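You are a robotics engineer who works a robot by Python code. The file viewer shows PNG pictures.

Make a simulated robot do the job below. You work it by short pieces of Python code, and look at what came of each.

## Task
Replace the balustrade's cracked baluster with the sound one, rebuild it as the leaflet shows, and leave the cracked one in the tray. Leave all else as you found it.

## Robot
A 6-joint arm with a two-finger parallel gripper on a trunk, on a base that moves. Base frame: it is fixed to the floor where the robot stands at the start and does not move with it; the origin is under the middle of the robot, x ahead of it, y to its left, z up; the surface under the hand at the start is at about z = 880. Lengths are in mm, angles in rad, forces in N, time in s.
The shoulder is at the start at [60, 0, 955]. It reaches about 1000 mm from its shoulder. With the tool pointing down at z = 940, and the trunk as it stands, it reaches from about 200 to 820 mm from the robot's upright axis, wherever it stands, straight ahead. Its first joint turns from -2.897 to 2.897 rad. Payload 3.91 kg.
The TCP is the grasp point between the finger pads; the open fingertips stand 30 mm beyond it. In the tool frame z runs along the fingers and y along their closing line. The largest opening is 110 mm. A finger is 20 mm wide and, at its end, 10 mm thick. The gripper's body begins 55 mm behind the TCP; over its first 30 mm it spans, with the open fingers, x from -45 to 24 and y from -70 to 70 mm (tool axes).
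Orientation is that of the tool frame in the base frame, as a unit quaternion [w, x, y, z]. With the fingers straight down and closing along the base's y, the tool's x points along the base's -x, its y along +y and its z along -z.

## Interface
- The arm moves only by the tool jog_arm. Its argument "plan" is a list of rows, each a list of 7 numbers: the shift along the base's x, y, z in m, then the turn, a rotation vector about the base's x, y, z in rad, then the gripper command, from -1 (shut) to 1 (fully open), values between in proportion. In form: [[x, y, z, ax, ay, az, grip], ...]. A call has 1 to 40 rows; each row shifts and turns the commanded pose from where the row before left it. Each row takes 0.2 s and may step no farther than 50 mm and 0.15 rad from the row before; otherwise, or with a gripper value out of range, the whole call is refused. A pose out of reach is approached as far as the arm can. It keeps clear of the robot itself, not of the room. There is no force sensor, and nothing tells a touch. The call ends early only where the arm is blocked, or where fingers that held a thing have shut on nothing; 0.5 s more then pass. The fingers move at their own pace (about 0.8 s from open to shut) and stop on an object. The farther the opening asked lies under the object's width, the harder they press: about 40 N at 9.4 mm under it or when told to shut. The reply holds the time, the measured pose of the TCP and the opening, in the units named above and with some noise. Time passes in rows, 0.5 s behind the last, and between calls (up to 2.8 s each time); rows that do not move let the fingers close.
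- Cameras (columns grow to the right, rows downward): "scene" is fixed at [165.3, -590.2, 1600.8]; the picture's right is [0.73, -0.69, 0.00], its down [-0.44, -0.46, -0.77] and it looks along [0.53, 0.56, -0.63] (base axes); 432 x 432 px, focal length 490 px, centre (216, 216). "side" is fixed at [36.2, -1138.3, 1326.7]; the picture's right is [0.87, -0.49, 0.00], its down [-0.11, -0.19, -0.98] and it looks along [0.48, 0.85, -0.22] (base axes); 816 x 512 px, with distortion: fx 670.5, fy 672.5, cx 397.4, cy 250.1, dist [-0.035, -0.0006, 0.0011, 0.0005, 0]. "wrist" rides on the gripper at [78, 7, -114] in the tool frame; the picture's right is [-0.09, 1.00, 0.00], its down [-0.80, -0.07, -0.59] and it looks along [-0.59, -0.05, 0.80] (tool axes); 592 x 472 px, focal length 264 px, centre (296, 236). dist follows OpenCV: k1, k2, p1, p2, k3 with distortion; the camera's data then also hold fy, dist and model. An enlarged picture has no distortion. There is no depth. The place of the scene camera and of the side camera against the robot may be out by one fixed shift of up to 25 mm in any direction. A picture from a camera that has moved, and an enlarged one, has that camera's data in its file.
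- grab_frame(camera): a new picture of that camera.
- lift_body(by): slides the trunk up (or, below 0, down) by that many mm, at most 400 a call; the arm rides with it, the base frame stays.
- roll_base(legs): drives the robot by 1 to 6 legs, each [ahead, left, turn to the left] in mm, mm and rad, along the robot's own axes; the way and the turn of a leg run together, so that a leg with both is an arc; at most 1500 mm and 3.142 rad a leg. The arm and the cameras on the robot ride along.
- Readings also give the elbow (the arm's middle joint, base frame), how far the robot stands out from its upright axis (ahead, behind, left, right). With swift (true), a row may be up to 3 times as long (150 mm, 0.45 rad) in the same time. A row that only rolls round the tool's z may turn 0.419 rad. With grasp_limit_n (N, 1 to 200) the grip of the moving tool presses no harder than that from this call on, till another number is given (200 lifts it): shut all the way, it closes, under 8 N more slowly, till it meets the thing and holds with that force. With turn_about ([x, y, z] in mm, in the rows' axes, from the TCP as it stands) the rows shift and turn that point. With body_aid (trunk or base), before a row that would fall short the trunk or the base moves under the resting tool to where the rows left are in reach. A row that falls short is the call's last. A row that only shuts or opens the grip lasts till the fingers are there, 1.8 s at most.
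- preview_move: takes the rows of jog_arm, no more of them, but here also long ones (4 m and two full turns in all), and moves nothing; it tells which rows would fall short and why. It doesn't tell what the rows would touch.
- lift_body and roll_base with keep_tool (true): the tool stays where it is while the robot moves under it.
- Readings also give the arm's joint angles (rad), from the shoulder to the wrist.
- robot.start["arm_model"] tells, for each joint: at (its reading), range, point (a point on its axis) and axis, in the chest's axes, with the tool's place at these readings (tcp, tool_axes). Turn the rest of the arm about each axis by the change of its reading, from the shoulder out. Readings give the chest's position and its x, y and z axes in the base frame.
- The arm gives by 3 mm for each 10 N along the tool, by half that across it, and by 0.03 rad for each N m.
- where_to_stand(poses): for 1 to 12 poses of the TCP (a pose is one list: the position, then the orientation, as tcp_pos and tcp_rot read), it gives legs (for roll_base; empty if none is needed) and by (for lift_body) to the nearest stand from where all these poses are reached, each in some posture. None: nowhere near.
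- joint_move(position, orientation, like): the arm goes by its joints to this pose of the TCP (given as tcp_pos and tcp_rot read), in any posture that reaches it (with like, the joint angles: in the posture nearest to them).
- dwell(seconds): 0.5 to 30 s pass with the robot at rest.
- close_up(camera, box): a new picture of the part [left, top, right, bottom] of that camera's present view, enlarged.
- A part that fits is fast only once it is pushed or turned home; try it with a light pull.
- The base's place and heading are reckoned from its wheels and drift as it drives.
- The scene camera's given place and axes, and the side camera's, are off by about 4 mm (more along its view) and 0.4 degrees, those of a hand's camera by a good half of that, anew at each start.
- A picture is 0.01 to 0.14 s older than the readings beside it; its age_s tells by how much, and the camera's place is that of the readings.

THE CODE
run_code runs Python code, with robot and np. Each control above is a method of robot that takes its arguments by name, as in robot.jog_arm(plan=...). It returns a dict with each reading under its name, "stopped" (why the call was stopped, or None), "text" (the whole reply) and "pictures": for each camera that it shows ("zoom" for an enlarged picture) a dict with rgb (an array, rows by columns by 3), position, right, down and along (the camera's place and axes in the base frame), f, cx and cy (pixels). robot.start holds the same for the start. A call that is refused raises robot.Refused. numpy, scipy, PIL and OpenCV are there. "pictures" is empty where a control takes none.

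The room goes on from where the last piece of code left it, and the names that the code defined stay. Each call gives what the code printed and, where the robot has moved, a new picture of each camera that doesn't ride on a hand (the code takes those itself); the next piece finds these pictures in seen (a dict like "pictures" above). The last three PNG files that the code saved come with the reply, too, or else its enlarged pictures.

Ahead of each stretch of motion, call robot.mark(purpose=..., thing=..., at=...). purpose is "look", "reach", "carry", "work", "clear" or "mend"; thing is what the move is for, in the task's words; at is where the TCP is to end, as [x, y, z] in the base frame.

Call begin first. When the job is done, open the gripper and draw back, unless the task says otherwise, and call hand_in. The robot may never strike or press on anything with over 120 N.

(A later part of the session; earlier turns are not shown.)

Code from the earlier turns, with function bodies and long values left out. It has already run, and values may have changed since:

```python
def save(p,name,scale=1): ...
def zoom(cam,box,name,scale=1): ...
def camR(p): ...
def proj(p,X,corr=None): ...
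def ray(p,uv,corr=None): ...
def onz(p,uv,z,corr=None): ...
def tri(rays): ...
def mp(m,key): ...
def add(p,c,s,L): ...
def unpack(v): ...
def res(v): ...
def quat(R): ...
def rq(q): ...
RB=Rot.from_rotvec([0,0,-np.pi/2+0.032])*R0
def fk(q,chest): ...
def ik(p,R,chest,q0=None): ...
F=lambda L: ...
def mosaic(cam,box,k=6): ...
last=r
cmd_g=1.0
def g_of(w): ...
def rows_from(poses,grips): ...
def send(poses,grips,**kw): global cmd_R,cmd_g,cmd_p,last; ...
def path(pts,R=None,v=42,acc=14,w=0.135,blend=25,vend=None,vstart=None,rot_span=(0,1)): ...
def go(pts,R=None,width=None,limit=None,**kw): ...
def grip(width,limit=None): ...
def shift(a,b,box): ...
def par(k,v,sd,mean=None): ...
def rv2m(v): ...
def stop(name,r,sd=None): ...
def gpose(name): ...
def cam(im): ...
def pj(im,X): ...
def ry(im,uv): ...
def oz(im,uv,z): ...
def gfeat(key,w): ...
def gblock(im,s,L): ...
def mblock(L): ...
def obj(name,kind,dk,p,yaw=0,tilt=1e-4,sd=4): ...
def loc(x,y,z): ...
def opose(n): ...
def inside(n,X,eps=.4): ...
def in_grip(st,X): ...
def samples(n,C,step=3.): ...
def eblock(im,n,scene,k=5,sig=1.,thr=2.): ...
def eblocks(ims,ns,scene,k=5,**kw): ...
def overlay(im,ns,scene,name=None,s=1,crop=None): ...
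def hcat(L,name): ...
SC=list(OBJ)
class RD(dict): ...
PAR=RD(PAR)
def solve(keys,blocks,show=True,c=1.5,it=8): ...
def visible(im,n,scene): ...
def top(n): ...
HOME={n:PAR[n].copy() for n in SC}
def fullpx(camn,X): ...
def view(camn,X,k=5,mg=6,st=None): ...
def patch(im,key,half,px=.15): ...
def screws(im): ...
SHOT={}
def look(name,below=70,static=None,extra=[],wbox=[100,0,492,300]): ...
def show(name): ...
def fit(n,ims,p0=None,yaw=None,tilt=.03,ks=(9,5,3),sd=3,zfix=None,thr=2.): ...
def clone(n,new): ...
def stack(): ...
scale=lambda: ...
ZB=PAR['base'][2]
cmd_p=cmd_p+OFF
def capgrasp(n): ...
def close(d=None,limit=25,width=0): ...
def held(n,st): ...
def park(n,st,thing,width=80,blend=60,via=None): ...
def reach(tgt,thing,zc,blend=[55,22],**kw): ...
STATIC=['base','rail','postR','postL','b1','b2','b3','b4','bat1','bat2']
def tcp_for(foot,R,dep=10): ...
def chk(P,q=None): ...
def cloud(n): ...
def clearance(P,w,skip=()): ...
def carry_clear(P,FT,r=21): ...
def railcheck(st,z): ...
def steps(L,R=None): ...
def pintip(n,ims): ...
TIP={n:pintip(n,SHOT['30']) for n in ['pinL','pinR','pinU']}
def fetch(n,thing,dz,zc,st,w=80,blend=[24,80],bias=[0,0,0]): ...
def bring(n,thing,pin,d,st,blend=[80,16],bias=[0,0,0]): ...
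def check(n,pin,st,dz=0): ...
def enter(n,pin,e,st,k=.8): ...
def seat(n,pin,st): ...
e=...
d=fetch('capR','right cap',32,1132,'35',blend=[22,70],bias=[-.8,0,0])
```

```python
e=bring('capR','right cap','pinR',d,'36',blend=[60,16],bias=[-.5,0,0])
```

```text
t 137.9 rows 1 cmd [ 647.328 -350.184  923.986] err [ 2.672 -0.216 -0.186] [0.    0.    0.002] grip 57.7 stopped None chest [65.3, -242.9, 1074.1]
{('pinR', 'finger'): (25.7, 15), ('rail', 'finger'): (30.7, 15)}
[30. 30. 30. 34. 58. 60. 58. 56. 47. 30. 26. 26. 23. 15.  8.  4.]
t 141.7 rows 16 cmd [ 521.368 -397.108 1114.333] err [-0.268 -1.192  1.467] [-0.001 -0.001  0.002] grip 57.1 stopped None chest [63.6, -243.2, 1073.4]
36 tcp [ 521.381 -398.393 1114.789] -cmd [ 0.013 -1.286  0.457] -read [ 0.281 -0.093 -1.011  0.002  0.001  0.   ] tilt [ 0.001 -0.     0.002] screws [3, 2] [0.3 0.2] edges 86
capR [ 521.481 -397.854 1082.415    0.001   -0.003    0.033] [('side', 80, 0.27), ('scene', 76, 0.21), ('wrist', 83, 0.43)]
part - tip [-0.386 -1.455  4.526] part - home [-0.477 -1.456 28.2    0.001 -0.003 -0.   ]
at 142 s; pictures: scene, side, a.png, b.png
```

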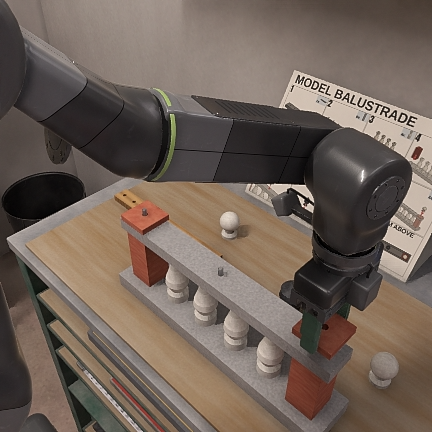

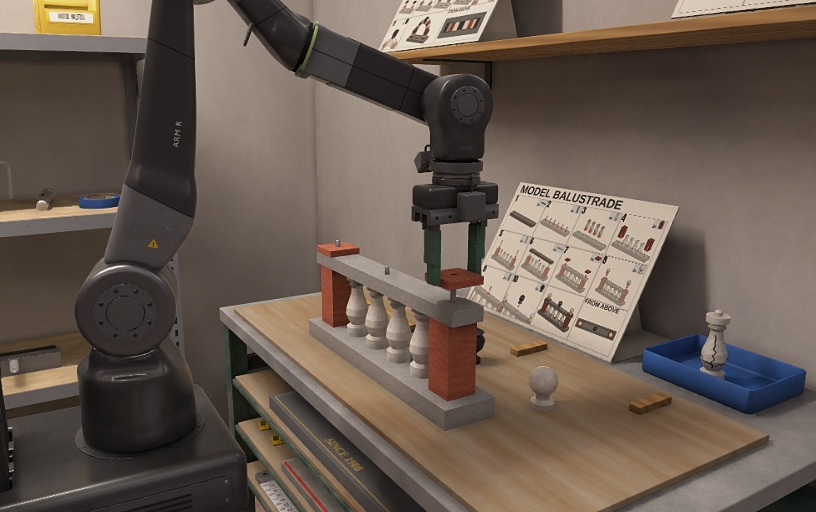

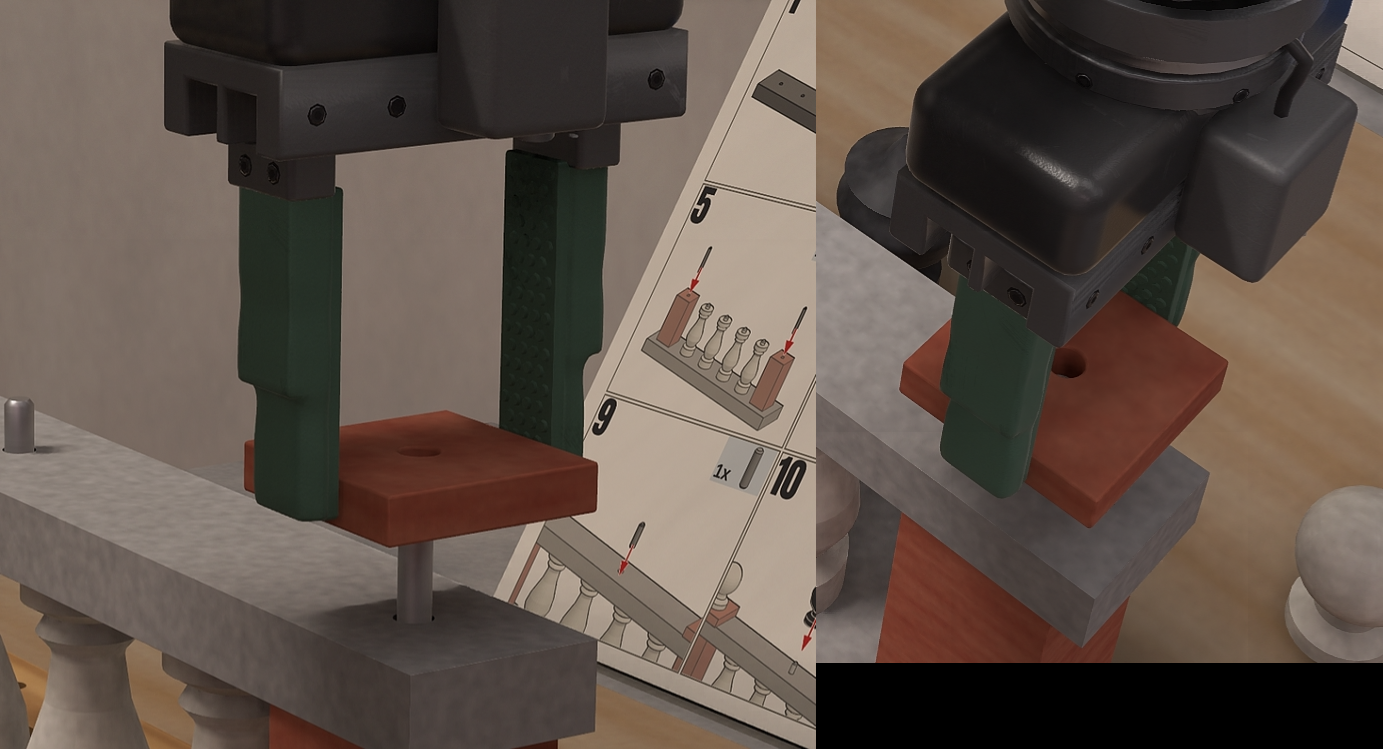

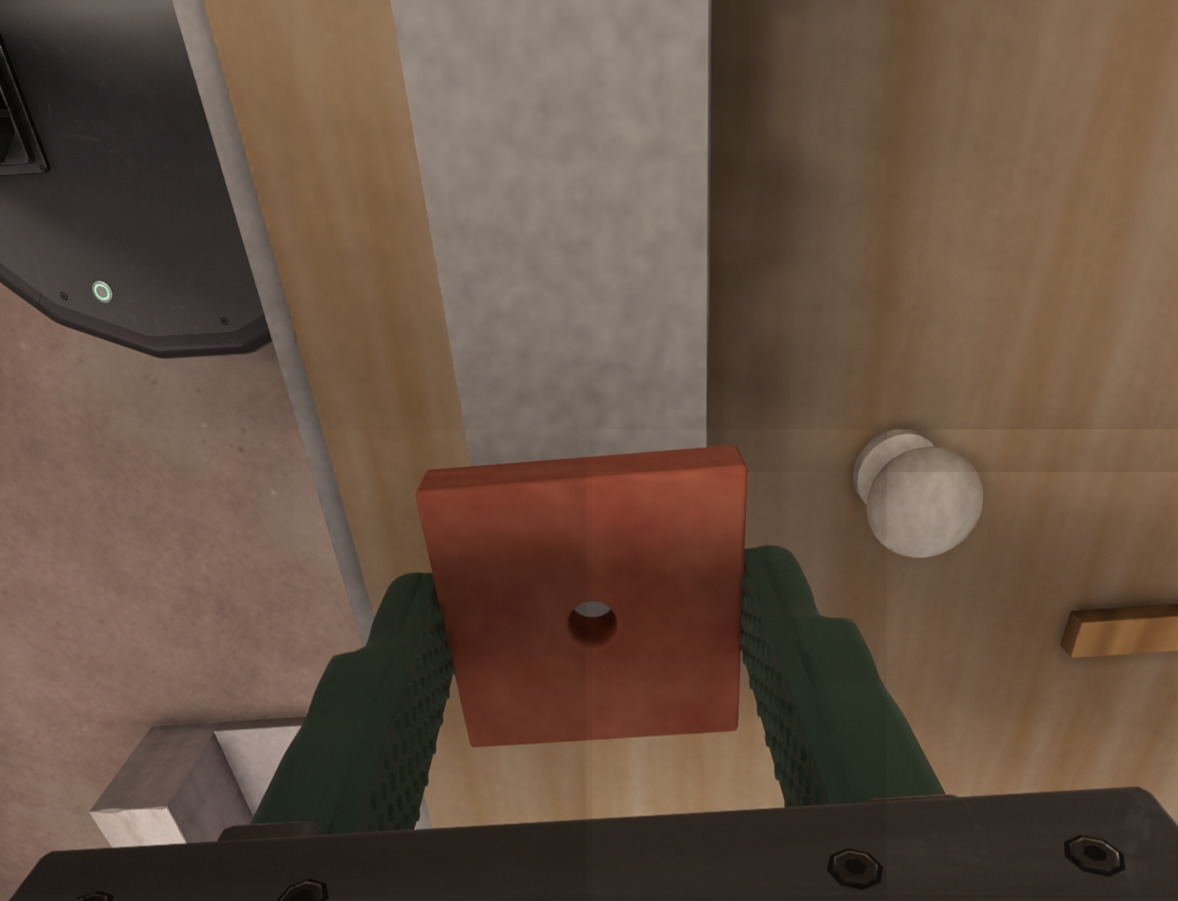

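```python
e=enter('capR','pinR',e,'37',k=.7)
if e[2]<-4 and abs(PAR['capR'][3:5]).max()<.025: e=seat('capR','pinR','38')
```

```text
t 143.3 rows 4 cmd [ 521.638 -396.089 1103.807] err [-0.038  0.089 -0.007] [-0.001 -0.001  0.002] grip 57.1 stopped None chest [63.7, -243.3, 1073.4]
37 tcp [ 521.771 -396.893 1104.222] -cmd [ 0.133 -0.803  0.415] -read [ 0.171 -0.893  0.422  0.001  0.002  0.001] tilt [-0.     0.     0.003] screws [3, 2] [0.3 0.4] edges 80
capR [ 521.829 -396.379 1071.901   -0.      -0.002    0.034] [('side', 80, 0.29), ('scene', 76, 0.18), ('wrist', 83, 0.38)]
part - tip [-0.039  0.02  -5.989] part - home [-0.129  0.019 17.686 -0.    -0.002  0.001]
t 144.6 rows 5 cmd [ 521.688 -396.101 1083.821] err [0.712 0.501 2.679] [0.    0.    0.002] grip 57.1 stopped None chest [63.3, -243.1, 1073.5]
38 tcp [ 521.46  -395.828 1086.613] -cmd [-0.229  0.273  2.792] -read [-0.94  -0.228  0.113  0.001  0.001  0.001] tilt [0.001 0.001 0.003] screws [3, 2] [0.3 0.3] edges 58
capR [ 521.496 -395.28  1054.26     0.001   -0.002    0.034] [('side', 77, 0.28), ('scene', 77, 0.17), ('wrist', 83, 0.37)]
part - tip [ -0.372   1.119 -23.63 ] part - home [-0.462  1.117  0.045  0.001 -0.002  0.001]
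at 145 s; pictures: scene, side, a.png, b.png
```

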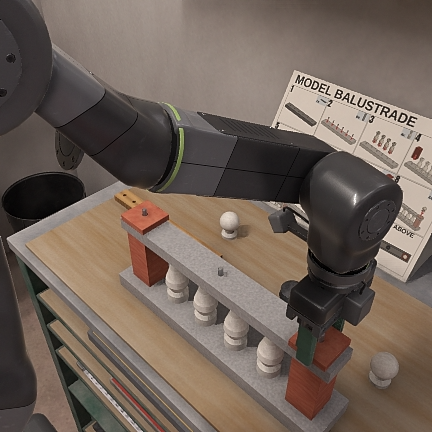

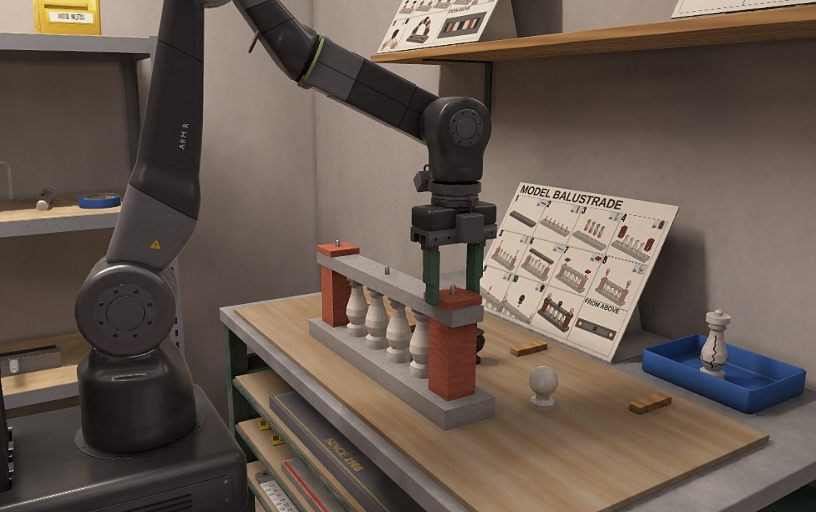

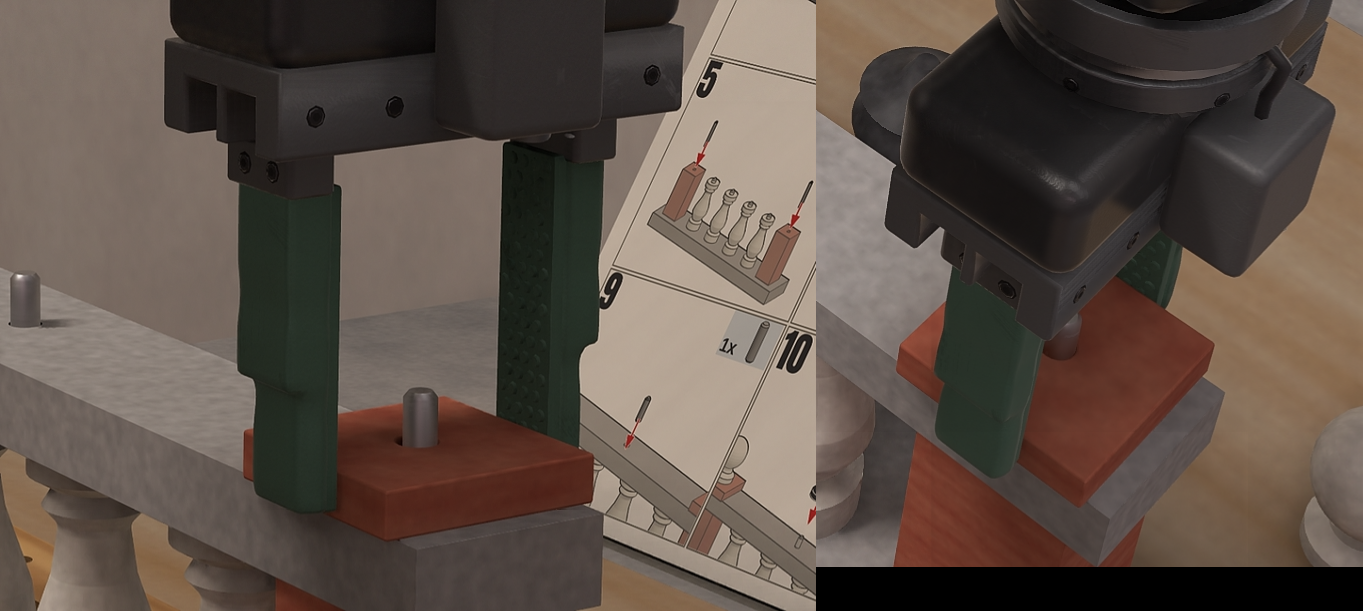

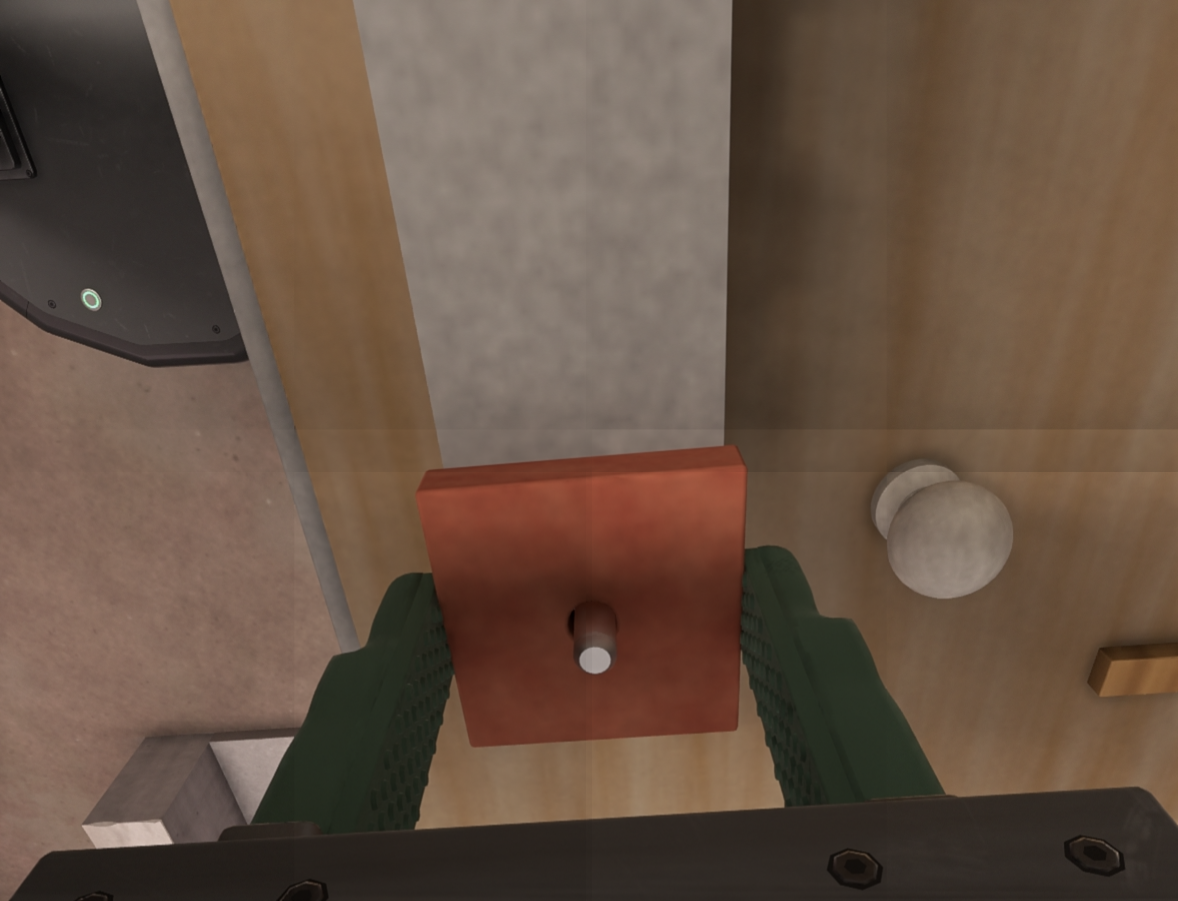

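```python
STATIC.append('capR')
robot.mark(purpose='clear',thing='right cap',at=(cmd_p+[0,0,48]).tolist());grip(76)
d=fetch('ballR','right ball',48,1134,'39',w=76,blend=[22,55],bias=[-1,0,0])
X=[HOME['capR'][:3]+[0,0,15]]
TIP['pinR']=pintip('pinR',[view('side',X,6,mg=25,st='39'),view('scene',X,5,mg=25,st='39')])
```

```text
t 145.4 rows 1 cmd [ 521.688 -396.101 1083.821] err [0.412 0.401 1.179] [0.001 0.001 0.002] grip 76.1 stopped None chest [63.6, -243.2, 1073.4]
{('base', 'finger'): (32.1, 13), ('postR', 'finger'): (33.9, 0), ('ballR', 'finger'): (16.2, 13), ('pinR', 'finger'): (29.5, 2), ('rail', 'finger'): (14.6, 0), ('capR', 'finger'): (8.9, 0)}
t 148.5 rows 14 cmd [ 647.89  -445.528  939.986] err [0.11  0.828 2.014] [0.001 0.001 0.002] grip 76.1 stopped None chest [65.7, -242.3, 1074.2]
39 tcp [ 647.56  -444.855  940.708] -cmd [-0.33   0.673  0.722] -read [-0.44  -0.155 -1.292  0.     0.001  0.001] tilt [0.002 0.003 0.003] screws [3, 2] [0.3 0.6] edges 117
part - tcp [  1.33   -0.673 -48.873]
pinR [ 522.102 -396.364 1032.09    -0.009   -0.003    0.   ] [('side', 35, 0.14), ('scene', 36, 0.17)]
 tip [ 521.953 -395.952 1077.988]
at 149 s; pictures: scene, side, a.png, b.png
```

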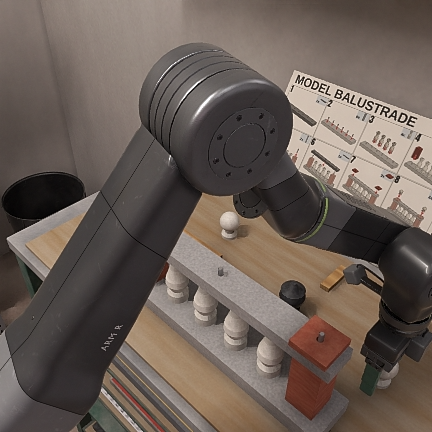

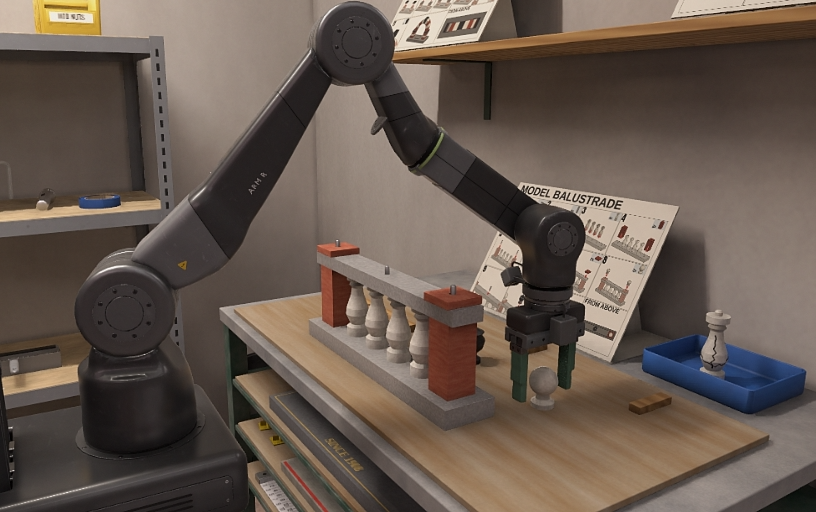

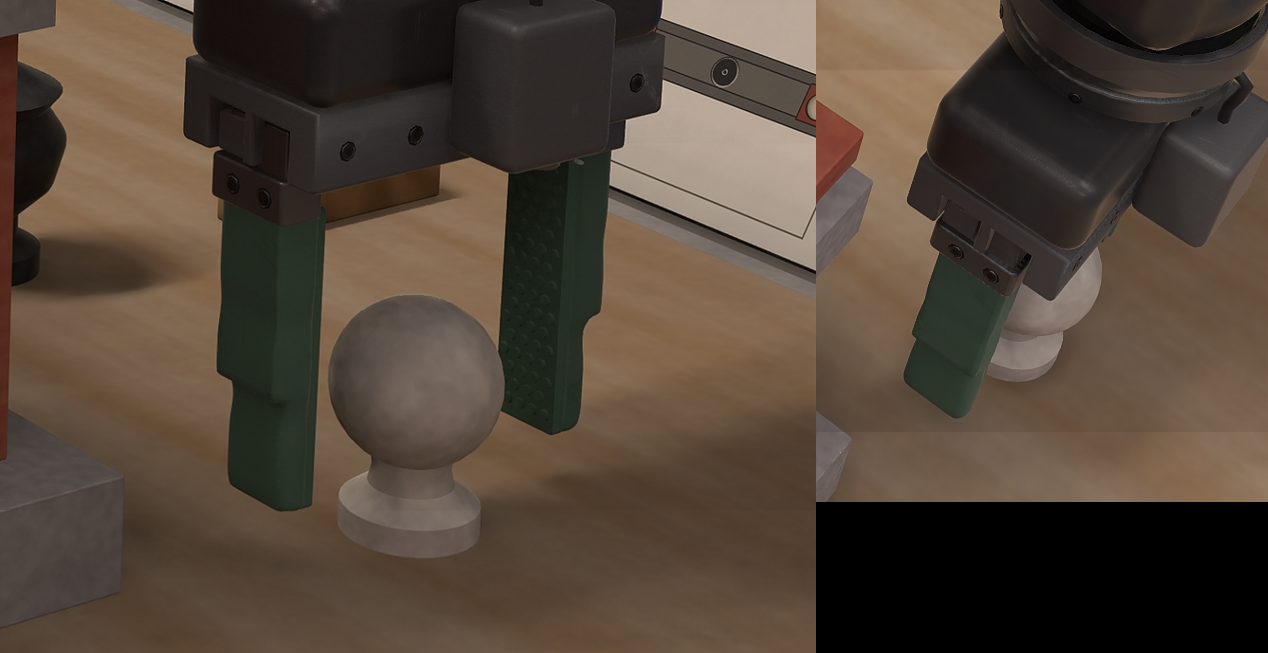

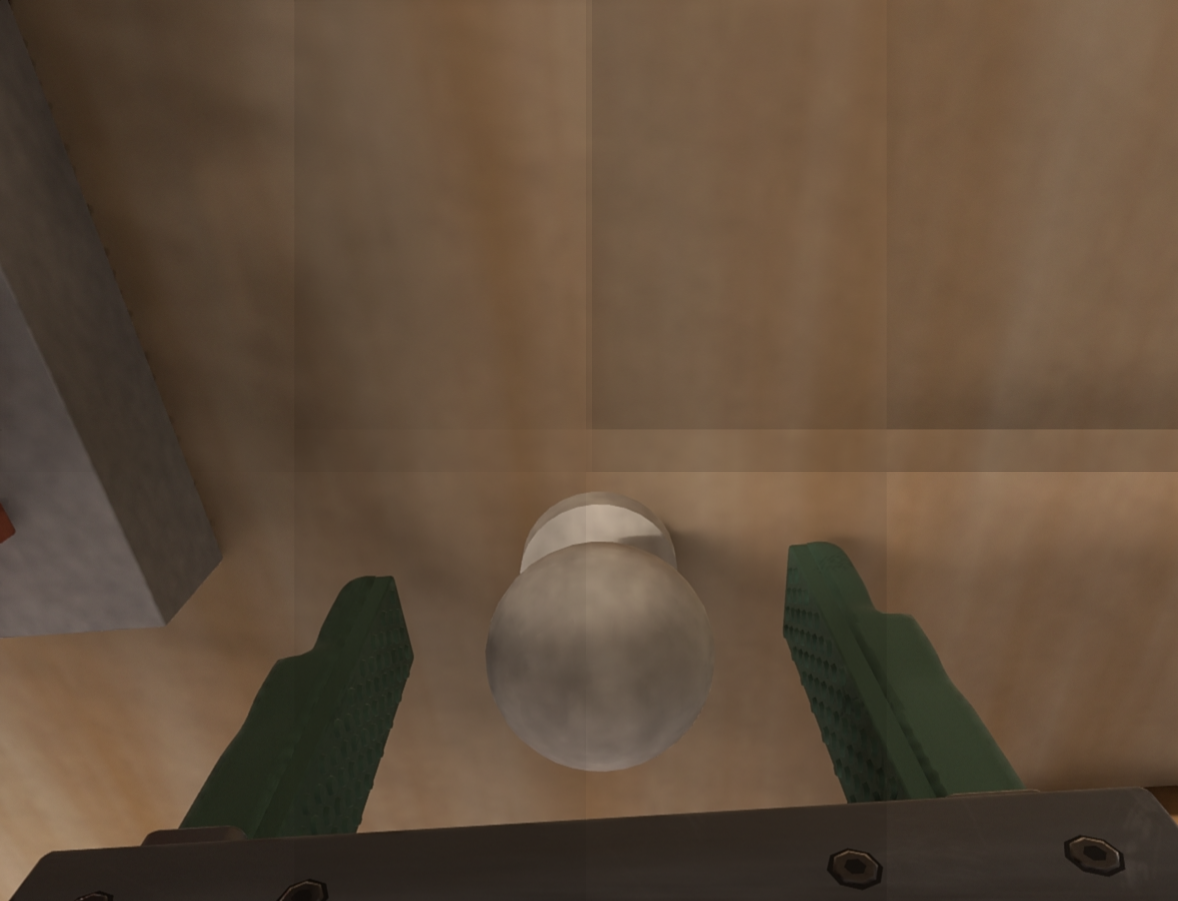

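```python
def bring(n,thing,pin,d,st,blend=[80,16],bias=[0,0,0]):
    close([.75*d[0],0,0] if abs(d[0])>.7 else None,limit=25);SC.remove(n);h=np.array([0,-d[1],-d[2]])+bias;t=TIP[pin]
    robot.mark(purpose='carry',thing=thing,at=(HOME[n][:3]+h).tolist())
    zc=t[2]+26+h[2]
    P=path([[cmd_p[0],cmd_p[1],zc],t+h+[0,0,26],t+h+[0,0,4.5]],blend=blend,vstart=8,vend=4)
    c=clearance(P,last['grip_width']);dm=carry_clear(P,[0,0,h[2]],r=41 if 'cap' in n else 24);assert c>8 and min(dm[:-4])>12
    send(P,[cmd_g]*len(P));PAR[n][:3]=t+[0,0,4.5];SC.append(n)
    return check(n,pin,st)
e=bring('ballR','right ball','pinR',d,'40',blend=[60,16],bias=[-.2,.3,0])
```

```text
t 150.5 rows 2 cmd [ 648.888 -445.528  939.986] err [-0.388 -0.772  1.914] [-0.     0.003  0.002] grip 40.6 stopped None chest [65.5, -242.4, 1074.2]
{('pinR', 'finger'): (29.1, 15)}
[59. 59. 60. 70. 76. 76. 72. 61. 46. 39. 28. 26. 23. 15.  8.  4.]
t 154.1 rows 16 cmd [ 521.753 -394.979 1131.361] err [-0.053  0.179 -0.561] [0.001 0.001 0.002] grip 40.6 stopped None chest [64.2, -242.4, 1074.2]
40 tcp [ 521.277 -395.238 1131.224] -cmd [-0.476 -0.259 -0.137] -read [-0.423 -0.438  0.424 -0.     0.002  0.   ] tilt [0.001 0.003 0.002] screws [3, 2] [0.4 0.4] edges 162
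ballR [ 521.296 -395.463 1082.5      0.002    0.001    0.   ] [('side', 108, 0.18), ('scene', 57, 0.17), ('wrist', 99, 0.23)]
part - tip [-0.657  0.489  4.513] part - home [-0.682  0.967 16.581  0.002  0.001  0.   ]
at 154 s; pictures: scene, side, a.png, b.png
```

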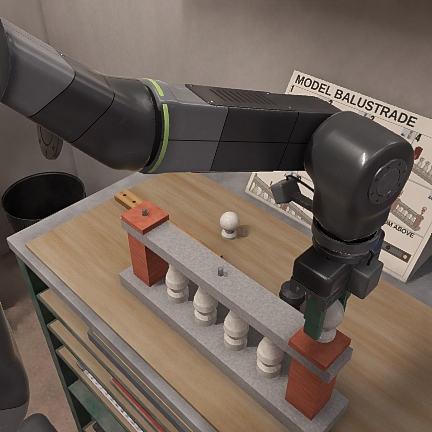

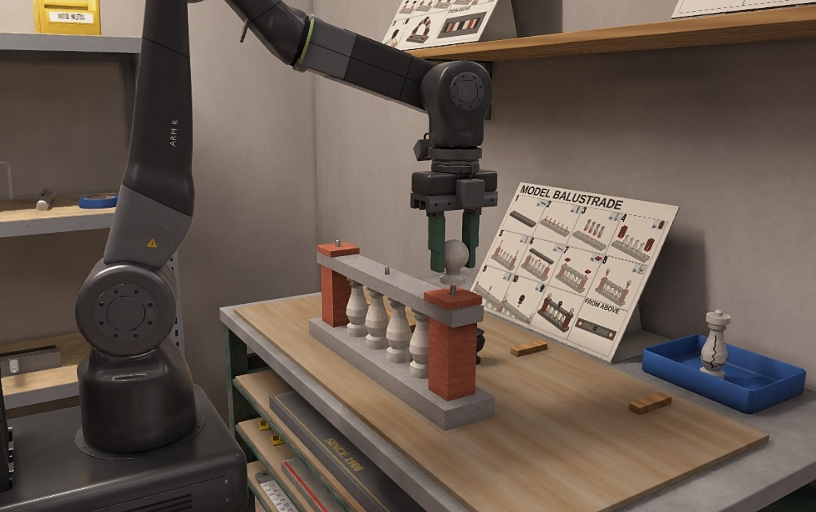

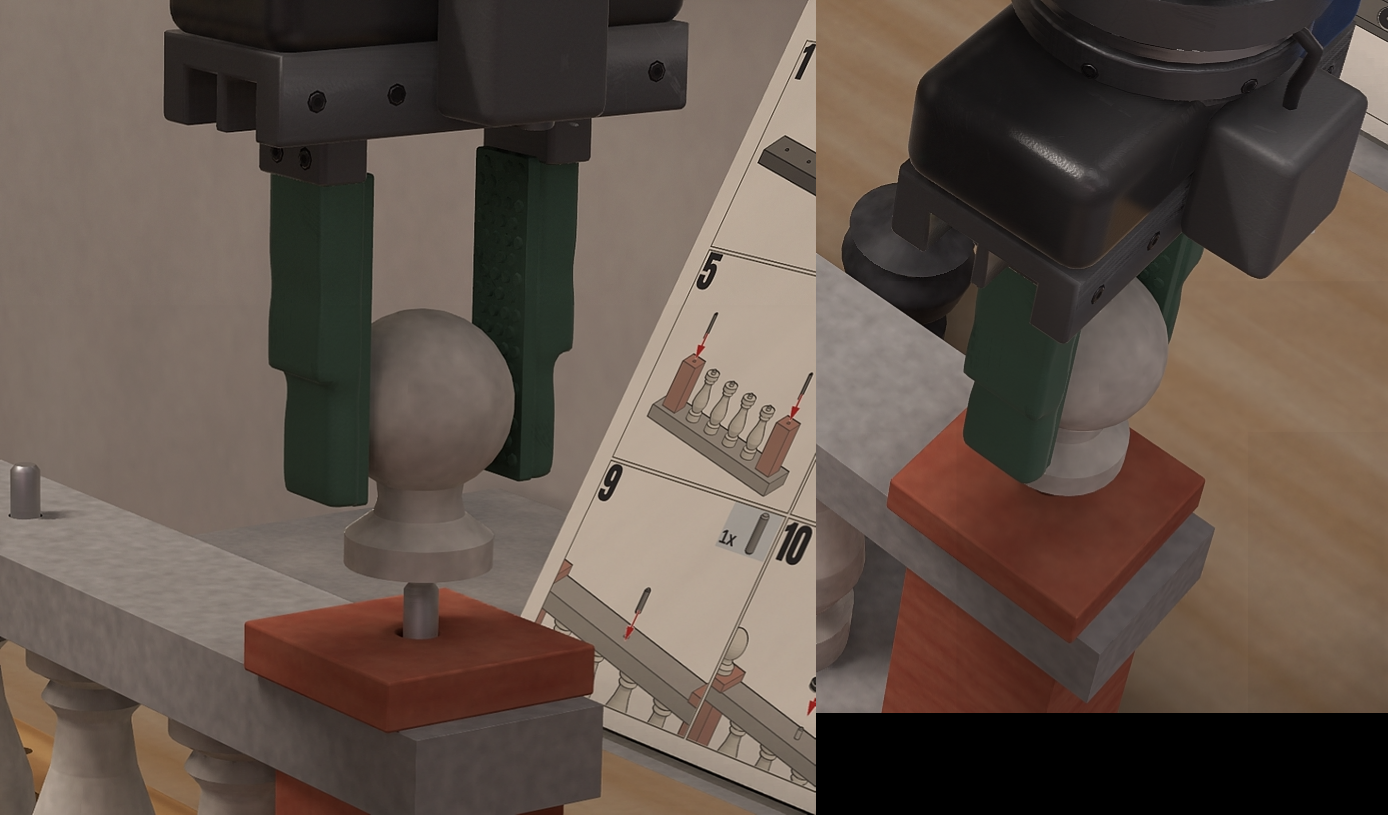

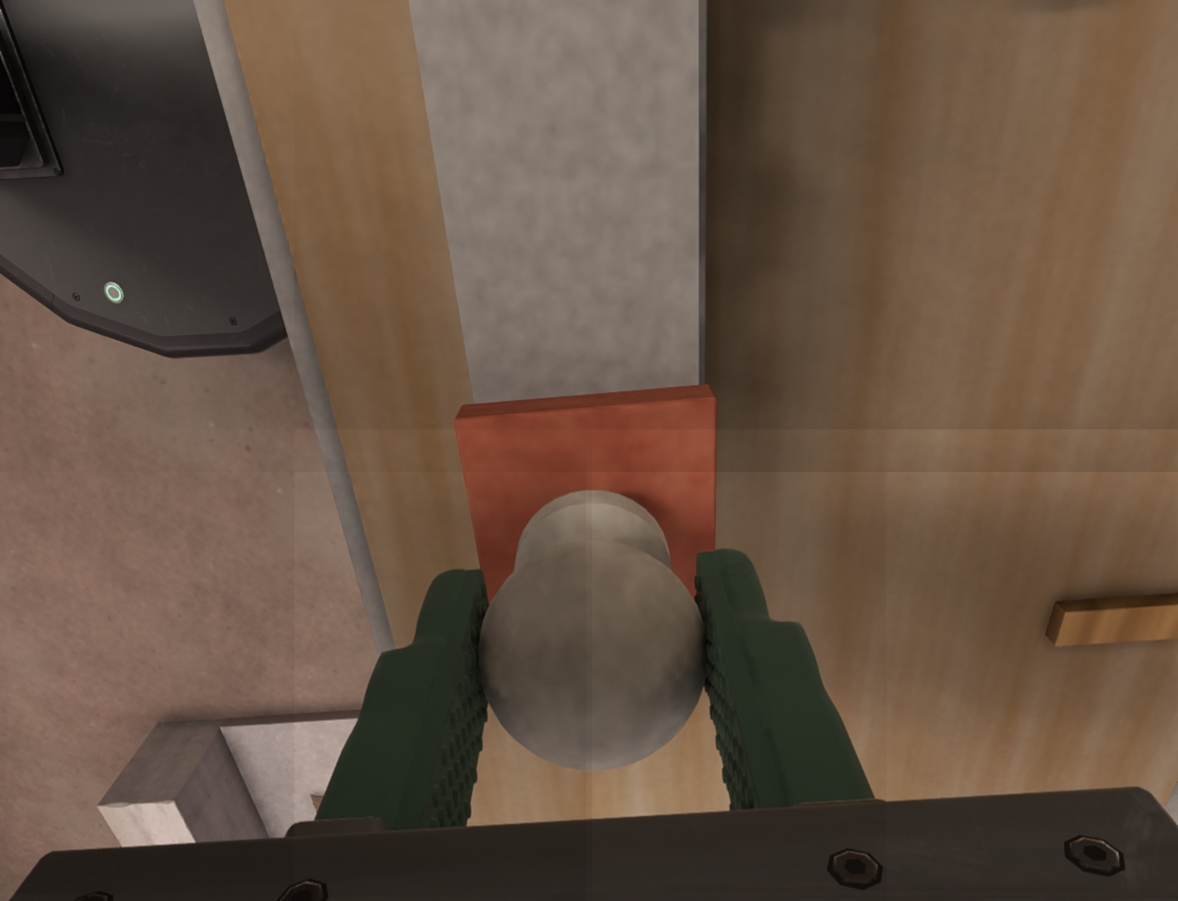

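```python
e=enter('ballR','pinR',e+[0,.4,0],'41',k=.8)
if e[2]<-4 and abs(PAR['ballR'][3:5]).max()<.025: e=seat('ballR','pinR','42')
```

```text
t 155.1 rows 4 cmd [ 522.278 -395.69  1120.848] err [2.422 0.29  0.752] [0.001 0.001 0.002] grip 40.6 stopped None chest [64.3, -242.4, 1074.2]
41 tcp [ 523.119 -395.919 1121.325] -cmd [ 0.84  -0.228  0.477] -read [-1.581 -0.519 -0.275  0.     0.002 -0.   ] tilt [0.002 0.003 0.002] screws [3, 2] [0.5 0.7] edges 152
ballR [ 523.133 -396.181 1072.586    0.002    0.001    0.   ] [('side', 102, 0.17), ('scene', 56, 0.12), ('wrist', 100, 0.25)]
part - tip [ 1.181 -0.229 -5.401] part - home [1.155 0.25  6.667 0.002 0.001 0.   ]
t 155.9 rows 3 cmd [ 521.578 -395.697 1111.882] err [ 1.022 -0.703  2.418] [-0.    -0.     0.005] grip 40.6 stopped None chest [64.1, -242.1, 1074.3]
42 tcp [ 522.222 -396.359 1114.595] -cmd [ 0.644 -0.662  2.713] -read [-0.378  0.041  0.295  0.001  0.002 -0.002] tilt [0.001 0.002 0.003] screws [3, 2] [0.7 0.9] edges 147
ballR [ 522.33  -396.67  1065.894    0.001   -0.001    0.   ] [('side', 106, 0.19), ('scene', 56, 0.12), ('wrist', 101, 0.24)]
part - tip [  0.377  -0.718 -12.094] part - home [ 0.352 -0.24  -0.026  0.001 -0.001  0.   ]
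at 156 s; pictures: scene, side, a.png, b.png
```

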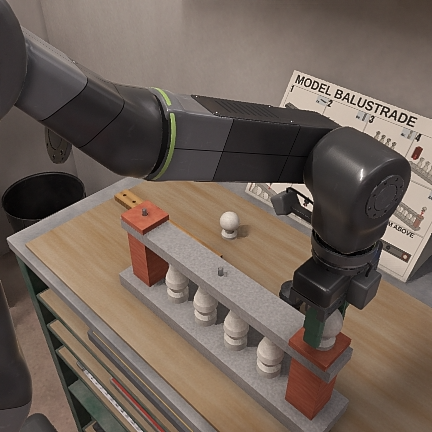

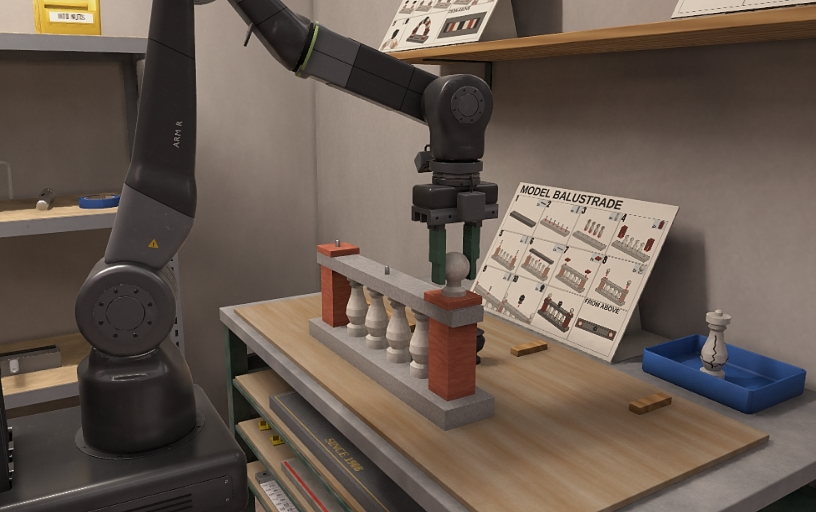

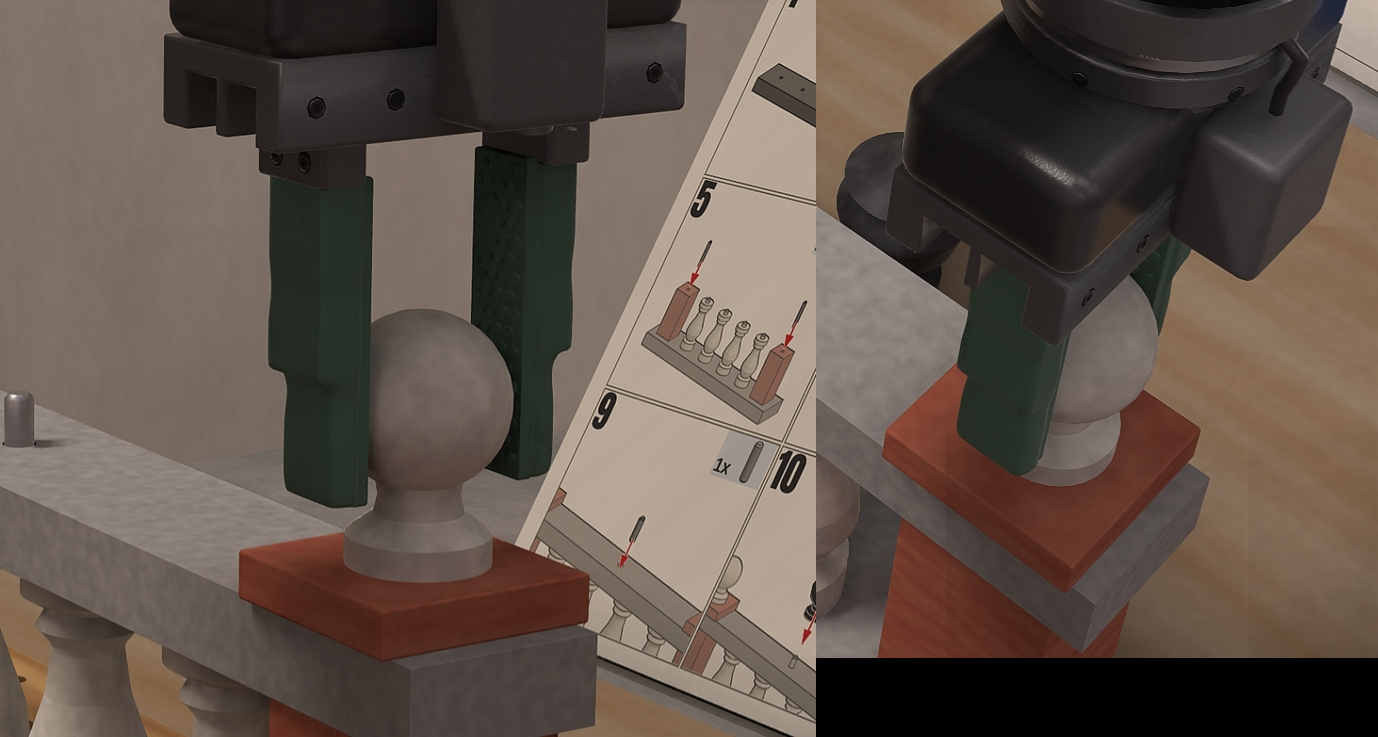

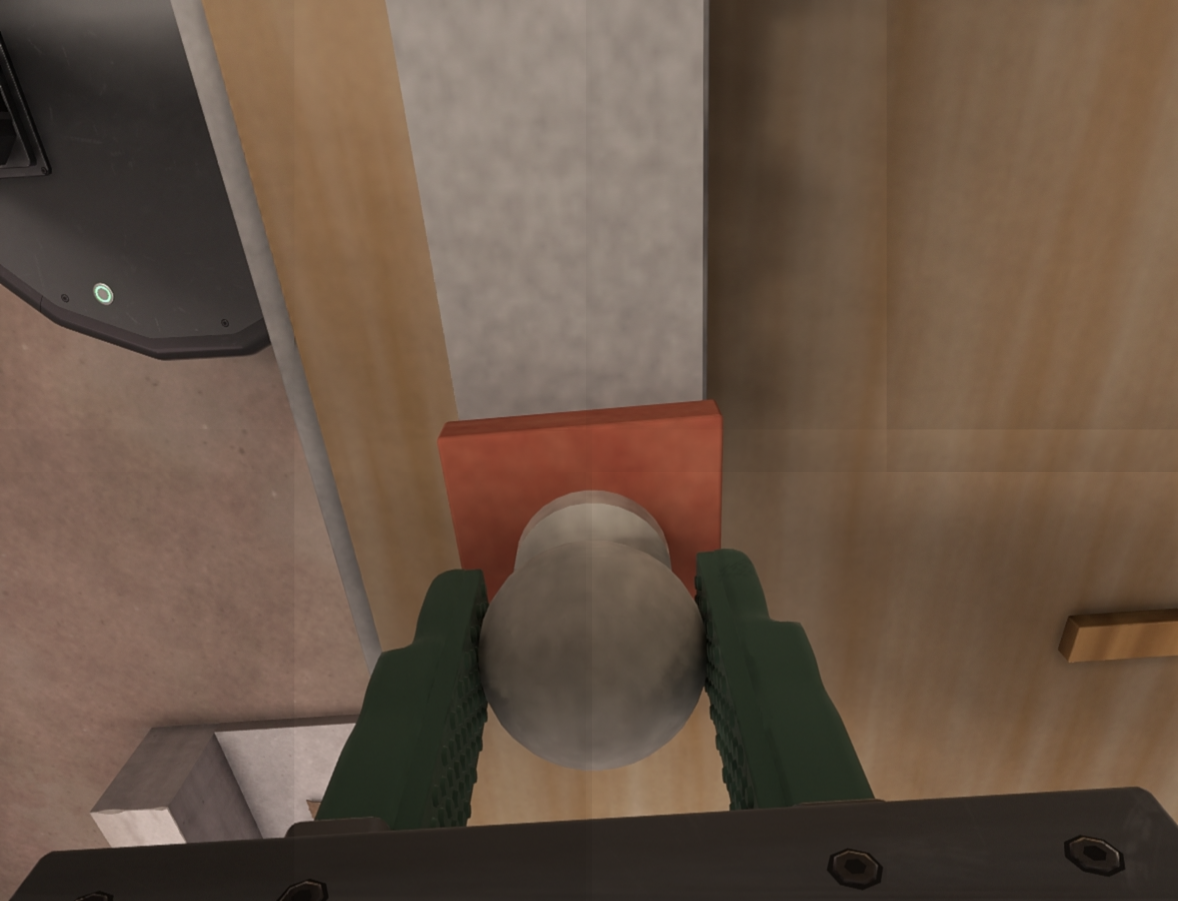

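```python
def fetch(n,thing,dz,zc,zc2,st,w=80,blend=[24,80],bias=[0,0,0]):
    tg=np.r_[PAR[n][:2],ZB+dz]+bias
    P=path([[cmd_p[0],cmd_p[1],zc],[tg[0],tg[1],zc2],tg],RB,blend=blend,vend=5)
    c=clearance(P,w);assert c>8
    robot.mark(purpose='reach',thing=thing,at=tg.tolist());send(P,[cmd_g]*len(P))
    look(st,static=[n],below=dz+5);show(st);p,R=gpose(st);print('part - tcp',PAR[n][:3]-p);return PAR[n][:3]-p
robot.mark(purpose='clear',thing='right ball',at=(cmd_p+[0,0,60]).tolist());grip(76)
d=fetch('ballL','left ball',48,1174,1050,'43',w=76,blend=[22,70],bias=[-.6,0,0])
X=[HOME['capL'][:3]+[0,0,15]]
TIP['pinL']=pintip('pinL',[view('side',X,6,mg=25,st='43'),view('scene',X,5,mg=25,st='43')])
```

```text
t 156.9 rows 1 cmd [ 521.578 -395.697 1111.882] err [ 0.822 -1.103 -0.982] [-0.     0.003  0.005] grip 75.9 stopped None chest [64.2, -242.3, 1074.2]
{('ballL', 'finger'): (16.6, 18), ('capR', 'finger'): (27.1, 0), ('ballR', 'finger'): (16.5, 0)}
t 161.7 rows 19 cmd [717.375 -35.262 939.986] err [ 1.825 -0.938 -0.886] [-0.     0.003  0.005] grip 75.9 stopped None chest [65.3, -241.0, 1074.0]
43 tcp [717.697 -36.694 940.018] -cmd [ 0.322 -1.432  0.032] -read [-1.503 -0.494  0.918 -0.001 -0.    -0.   ] tilt [-0.001  0.002  0.004] screws [2, 2] [0.6 0.5] edges 121
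part - tcp [  0.278   1.432 -48.273]
pinL [ 509.959  -37.101 1031.772   -0.017    0.025    0.   ] [('side', 34, 0.28), ('scene', 36, 0.11)]
 tip [ 511.118  -36.327 1077.651]
at 162 s; pictures: scene, side, a.png, b.png
```

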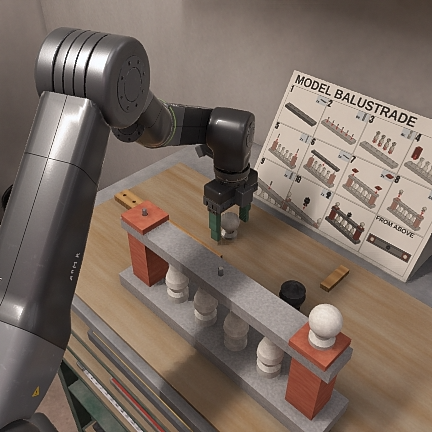

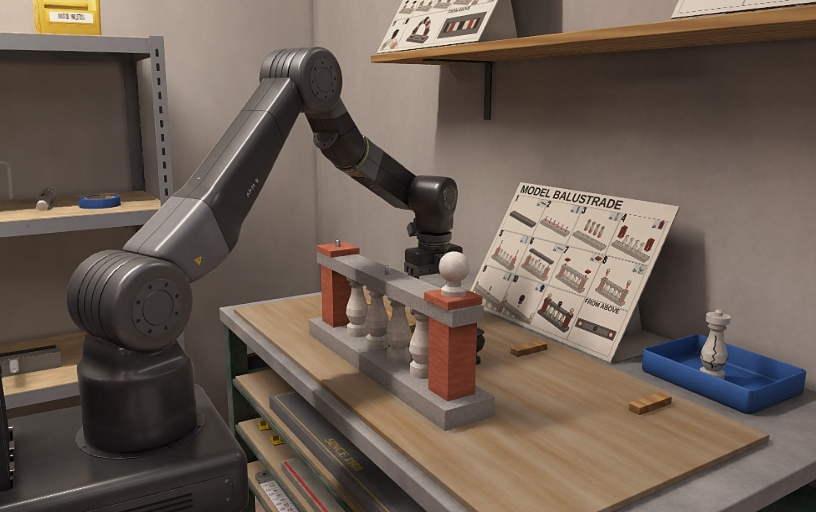

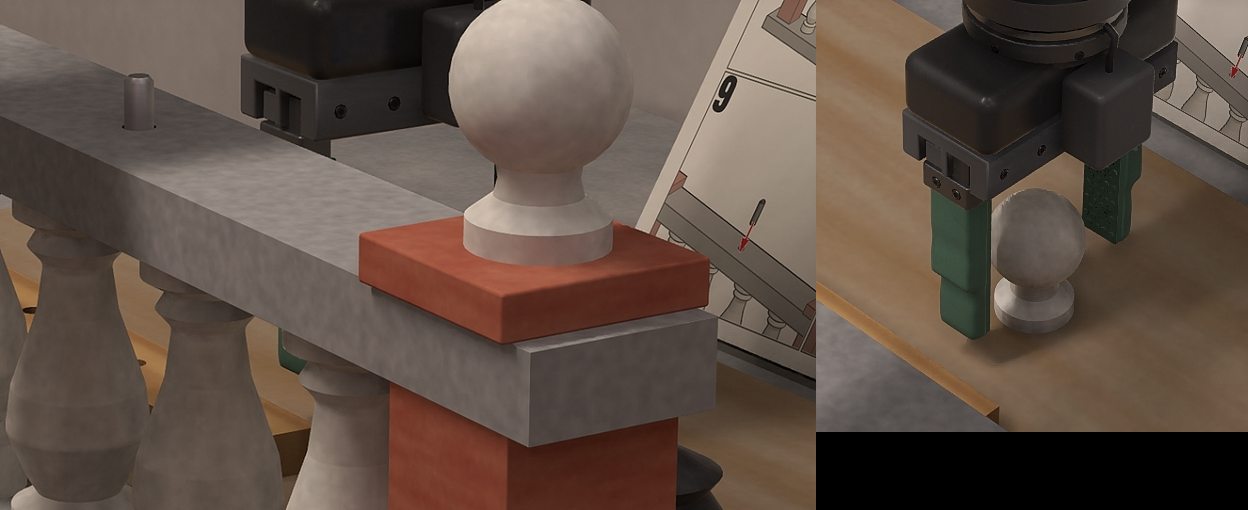

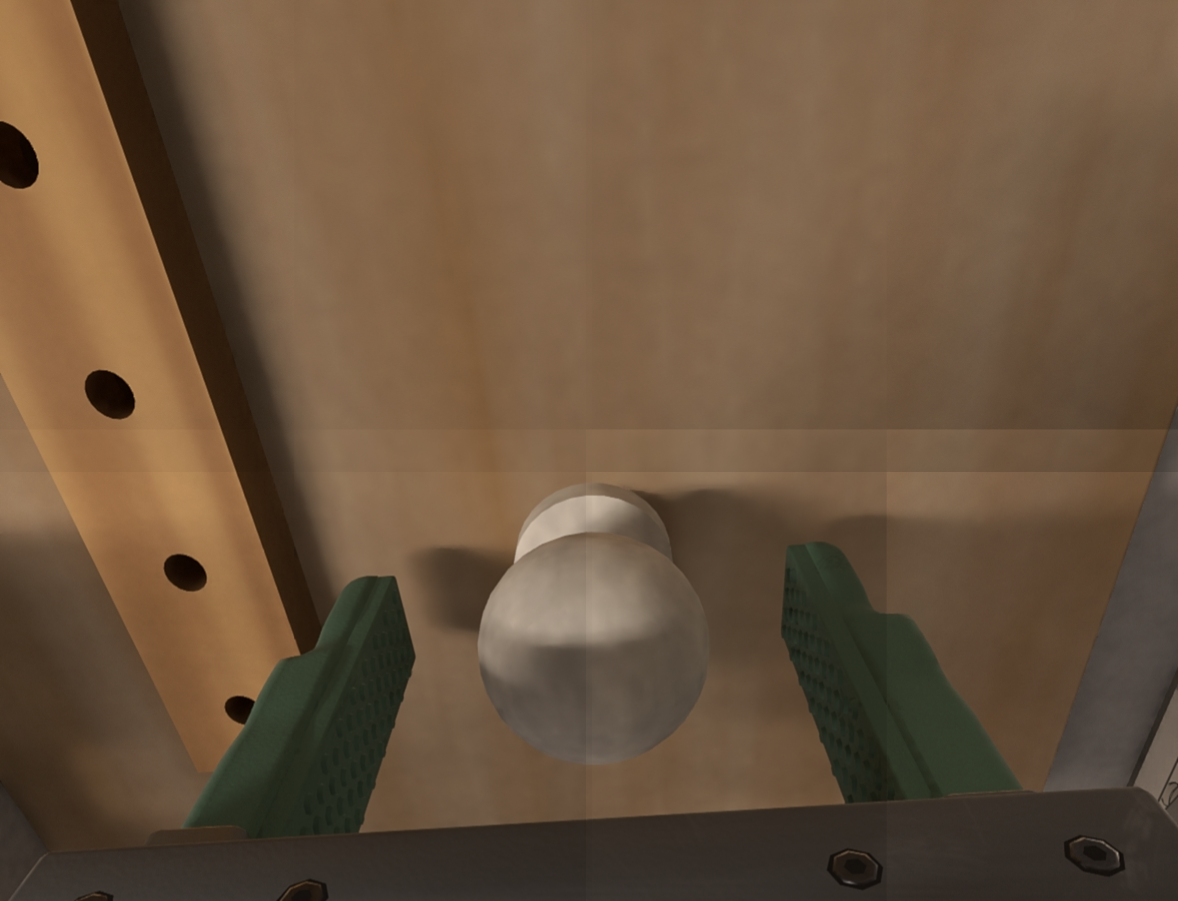

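```python
TIP['pinL']=np.array([510.9,-36.6,1077.8])
e=bring('ballL','left ball','pinL',d,'44',blend=[90,16],bias=[.2,-.2,0])
```

```text
t 163.5 rows 1 cmd [717.375 -35.262 939.986] err [ 1.525 -0.738 -0.586] [-0.     0.006  0.005] grip 40.5 stopped None chest [65.3, -241.0, 1074.0]
{('pinL', 'finger'): (28.8, 16)}
[141. 141. 141. 146. 153. 151. 134. 107.  78.  53.  40.  30.  26.  24.  15.   8.   5.]
t 167.3 rows 17 cmd [ 511.1    -38.232 1130.573] err [ 1.4   -0.268  0.227] [-0.     0.003  0.002] grip 40.5 stopped None chest [65.0, -242.7, 1074.7]
44 tcp [ 512.273  -37.955 1130.816] -cmd [1.173 0.277 0.244] -read [-0.227  0.545  0.016 -0.002  0.002  0.001] tilt [-0.002  0.004  0.003] screws [3, 2] [0.3 0.2] edges 332
ballL [ 512.62   -36.561 1082.383    0.003   -0.011    0.   ] [('side', 114, 0.2), ('scene', 86, 0.23), ('wrist', 102, 0.19)]
part - tip [1.72  0.039 4.583] part - home [ 2.163 -0.015 16.579  0.003 -0.011  0.   ]
at 167 s; pictures: scene, side, a.png, b.png
```

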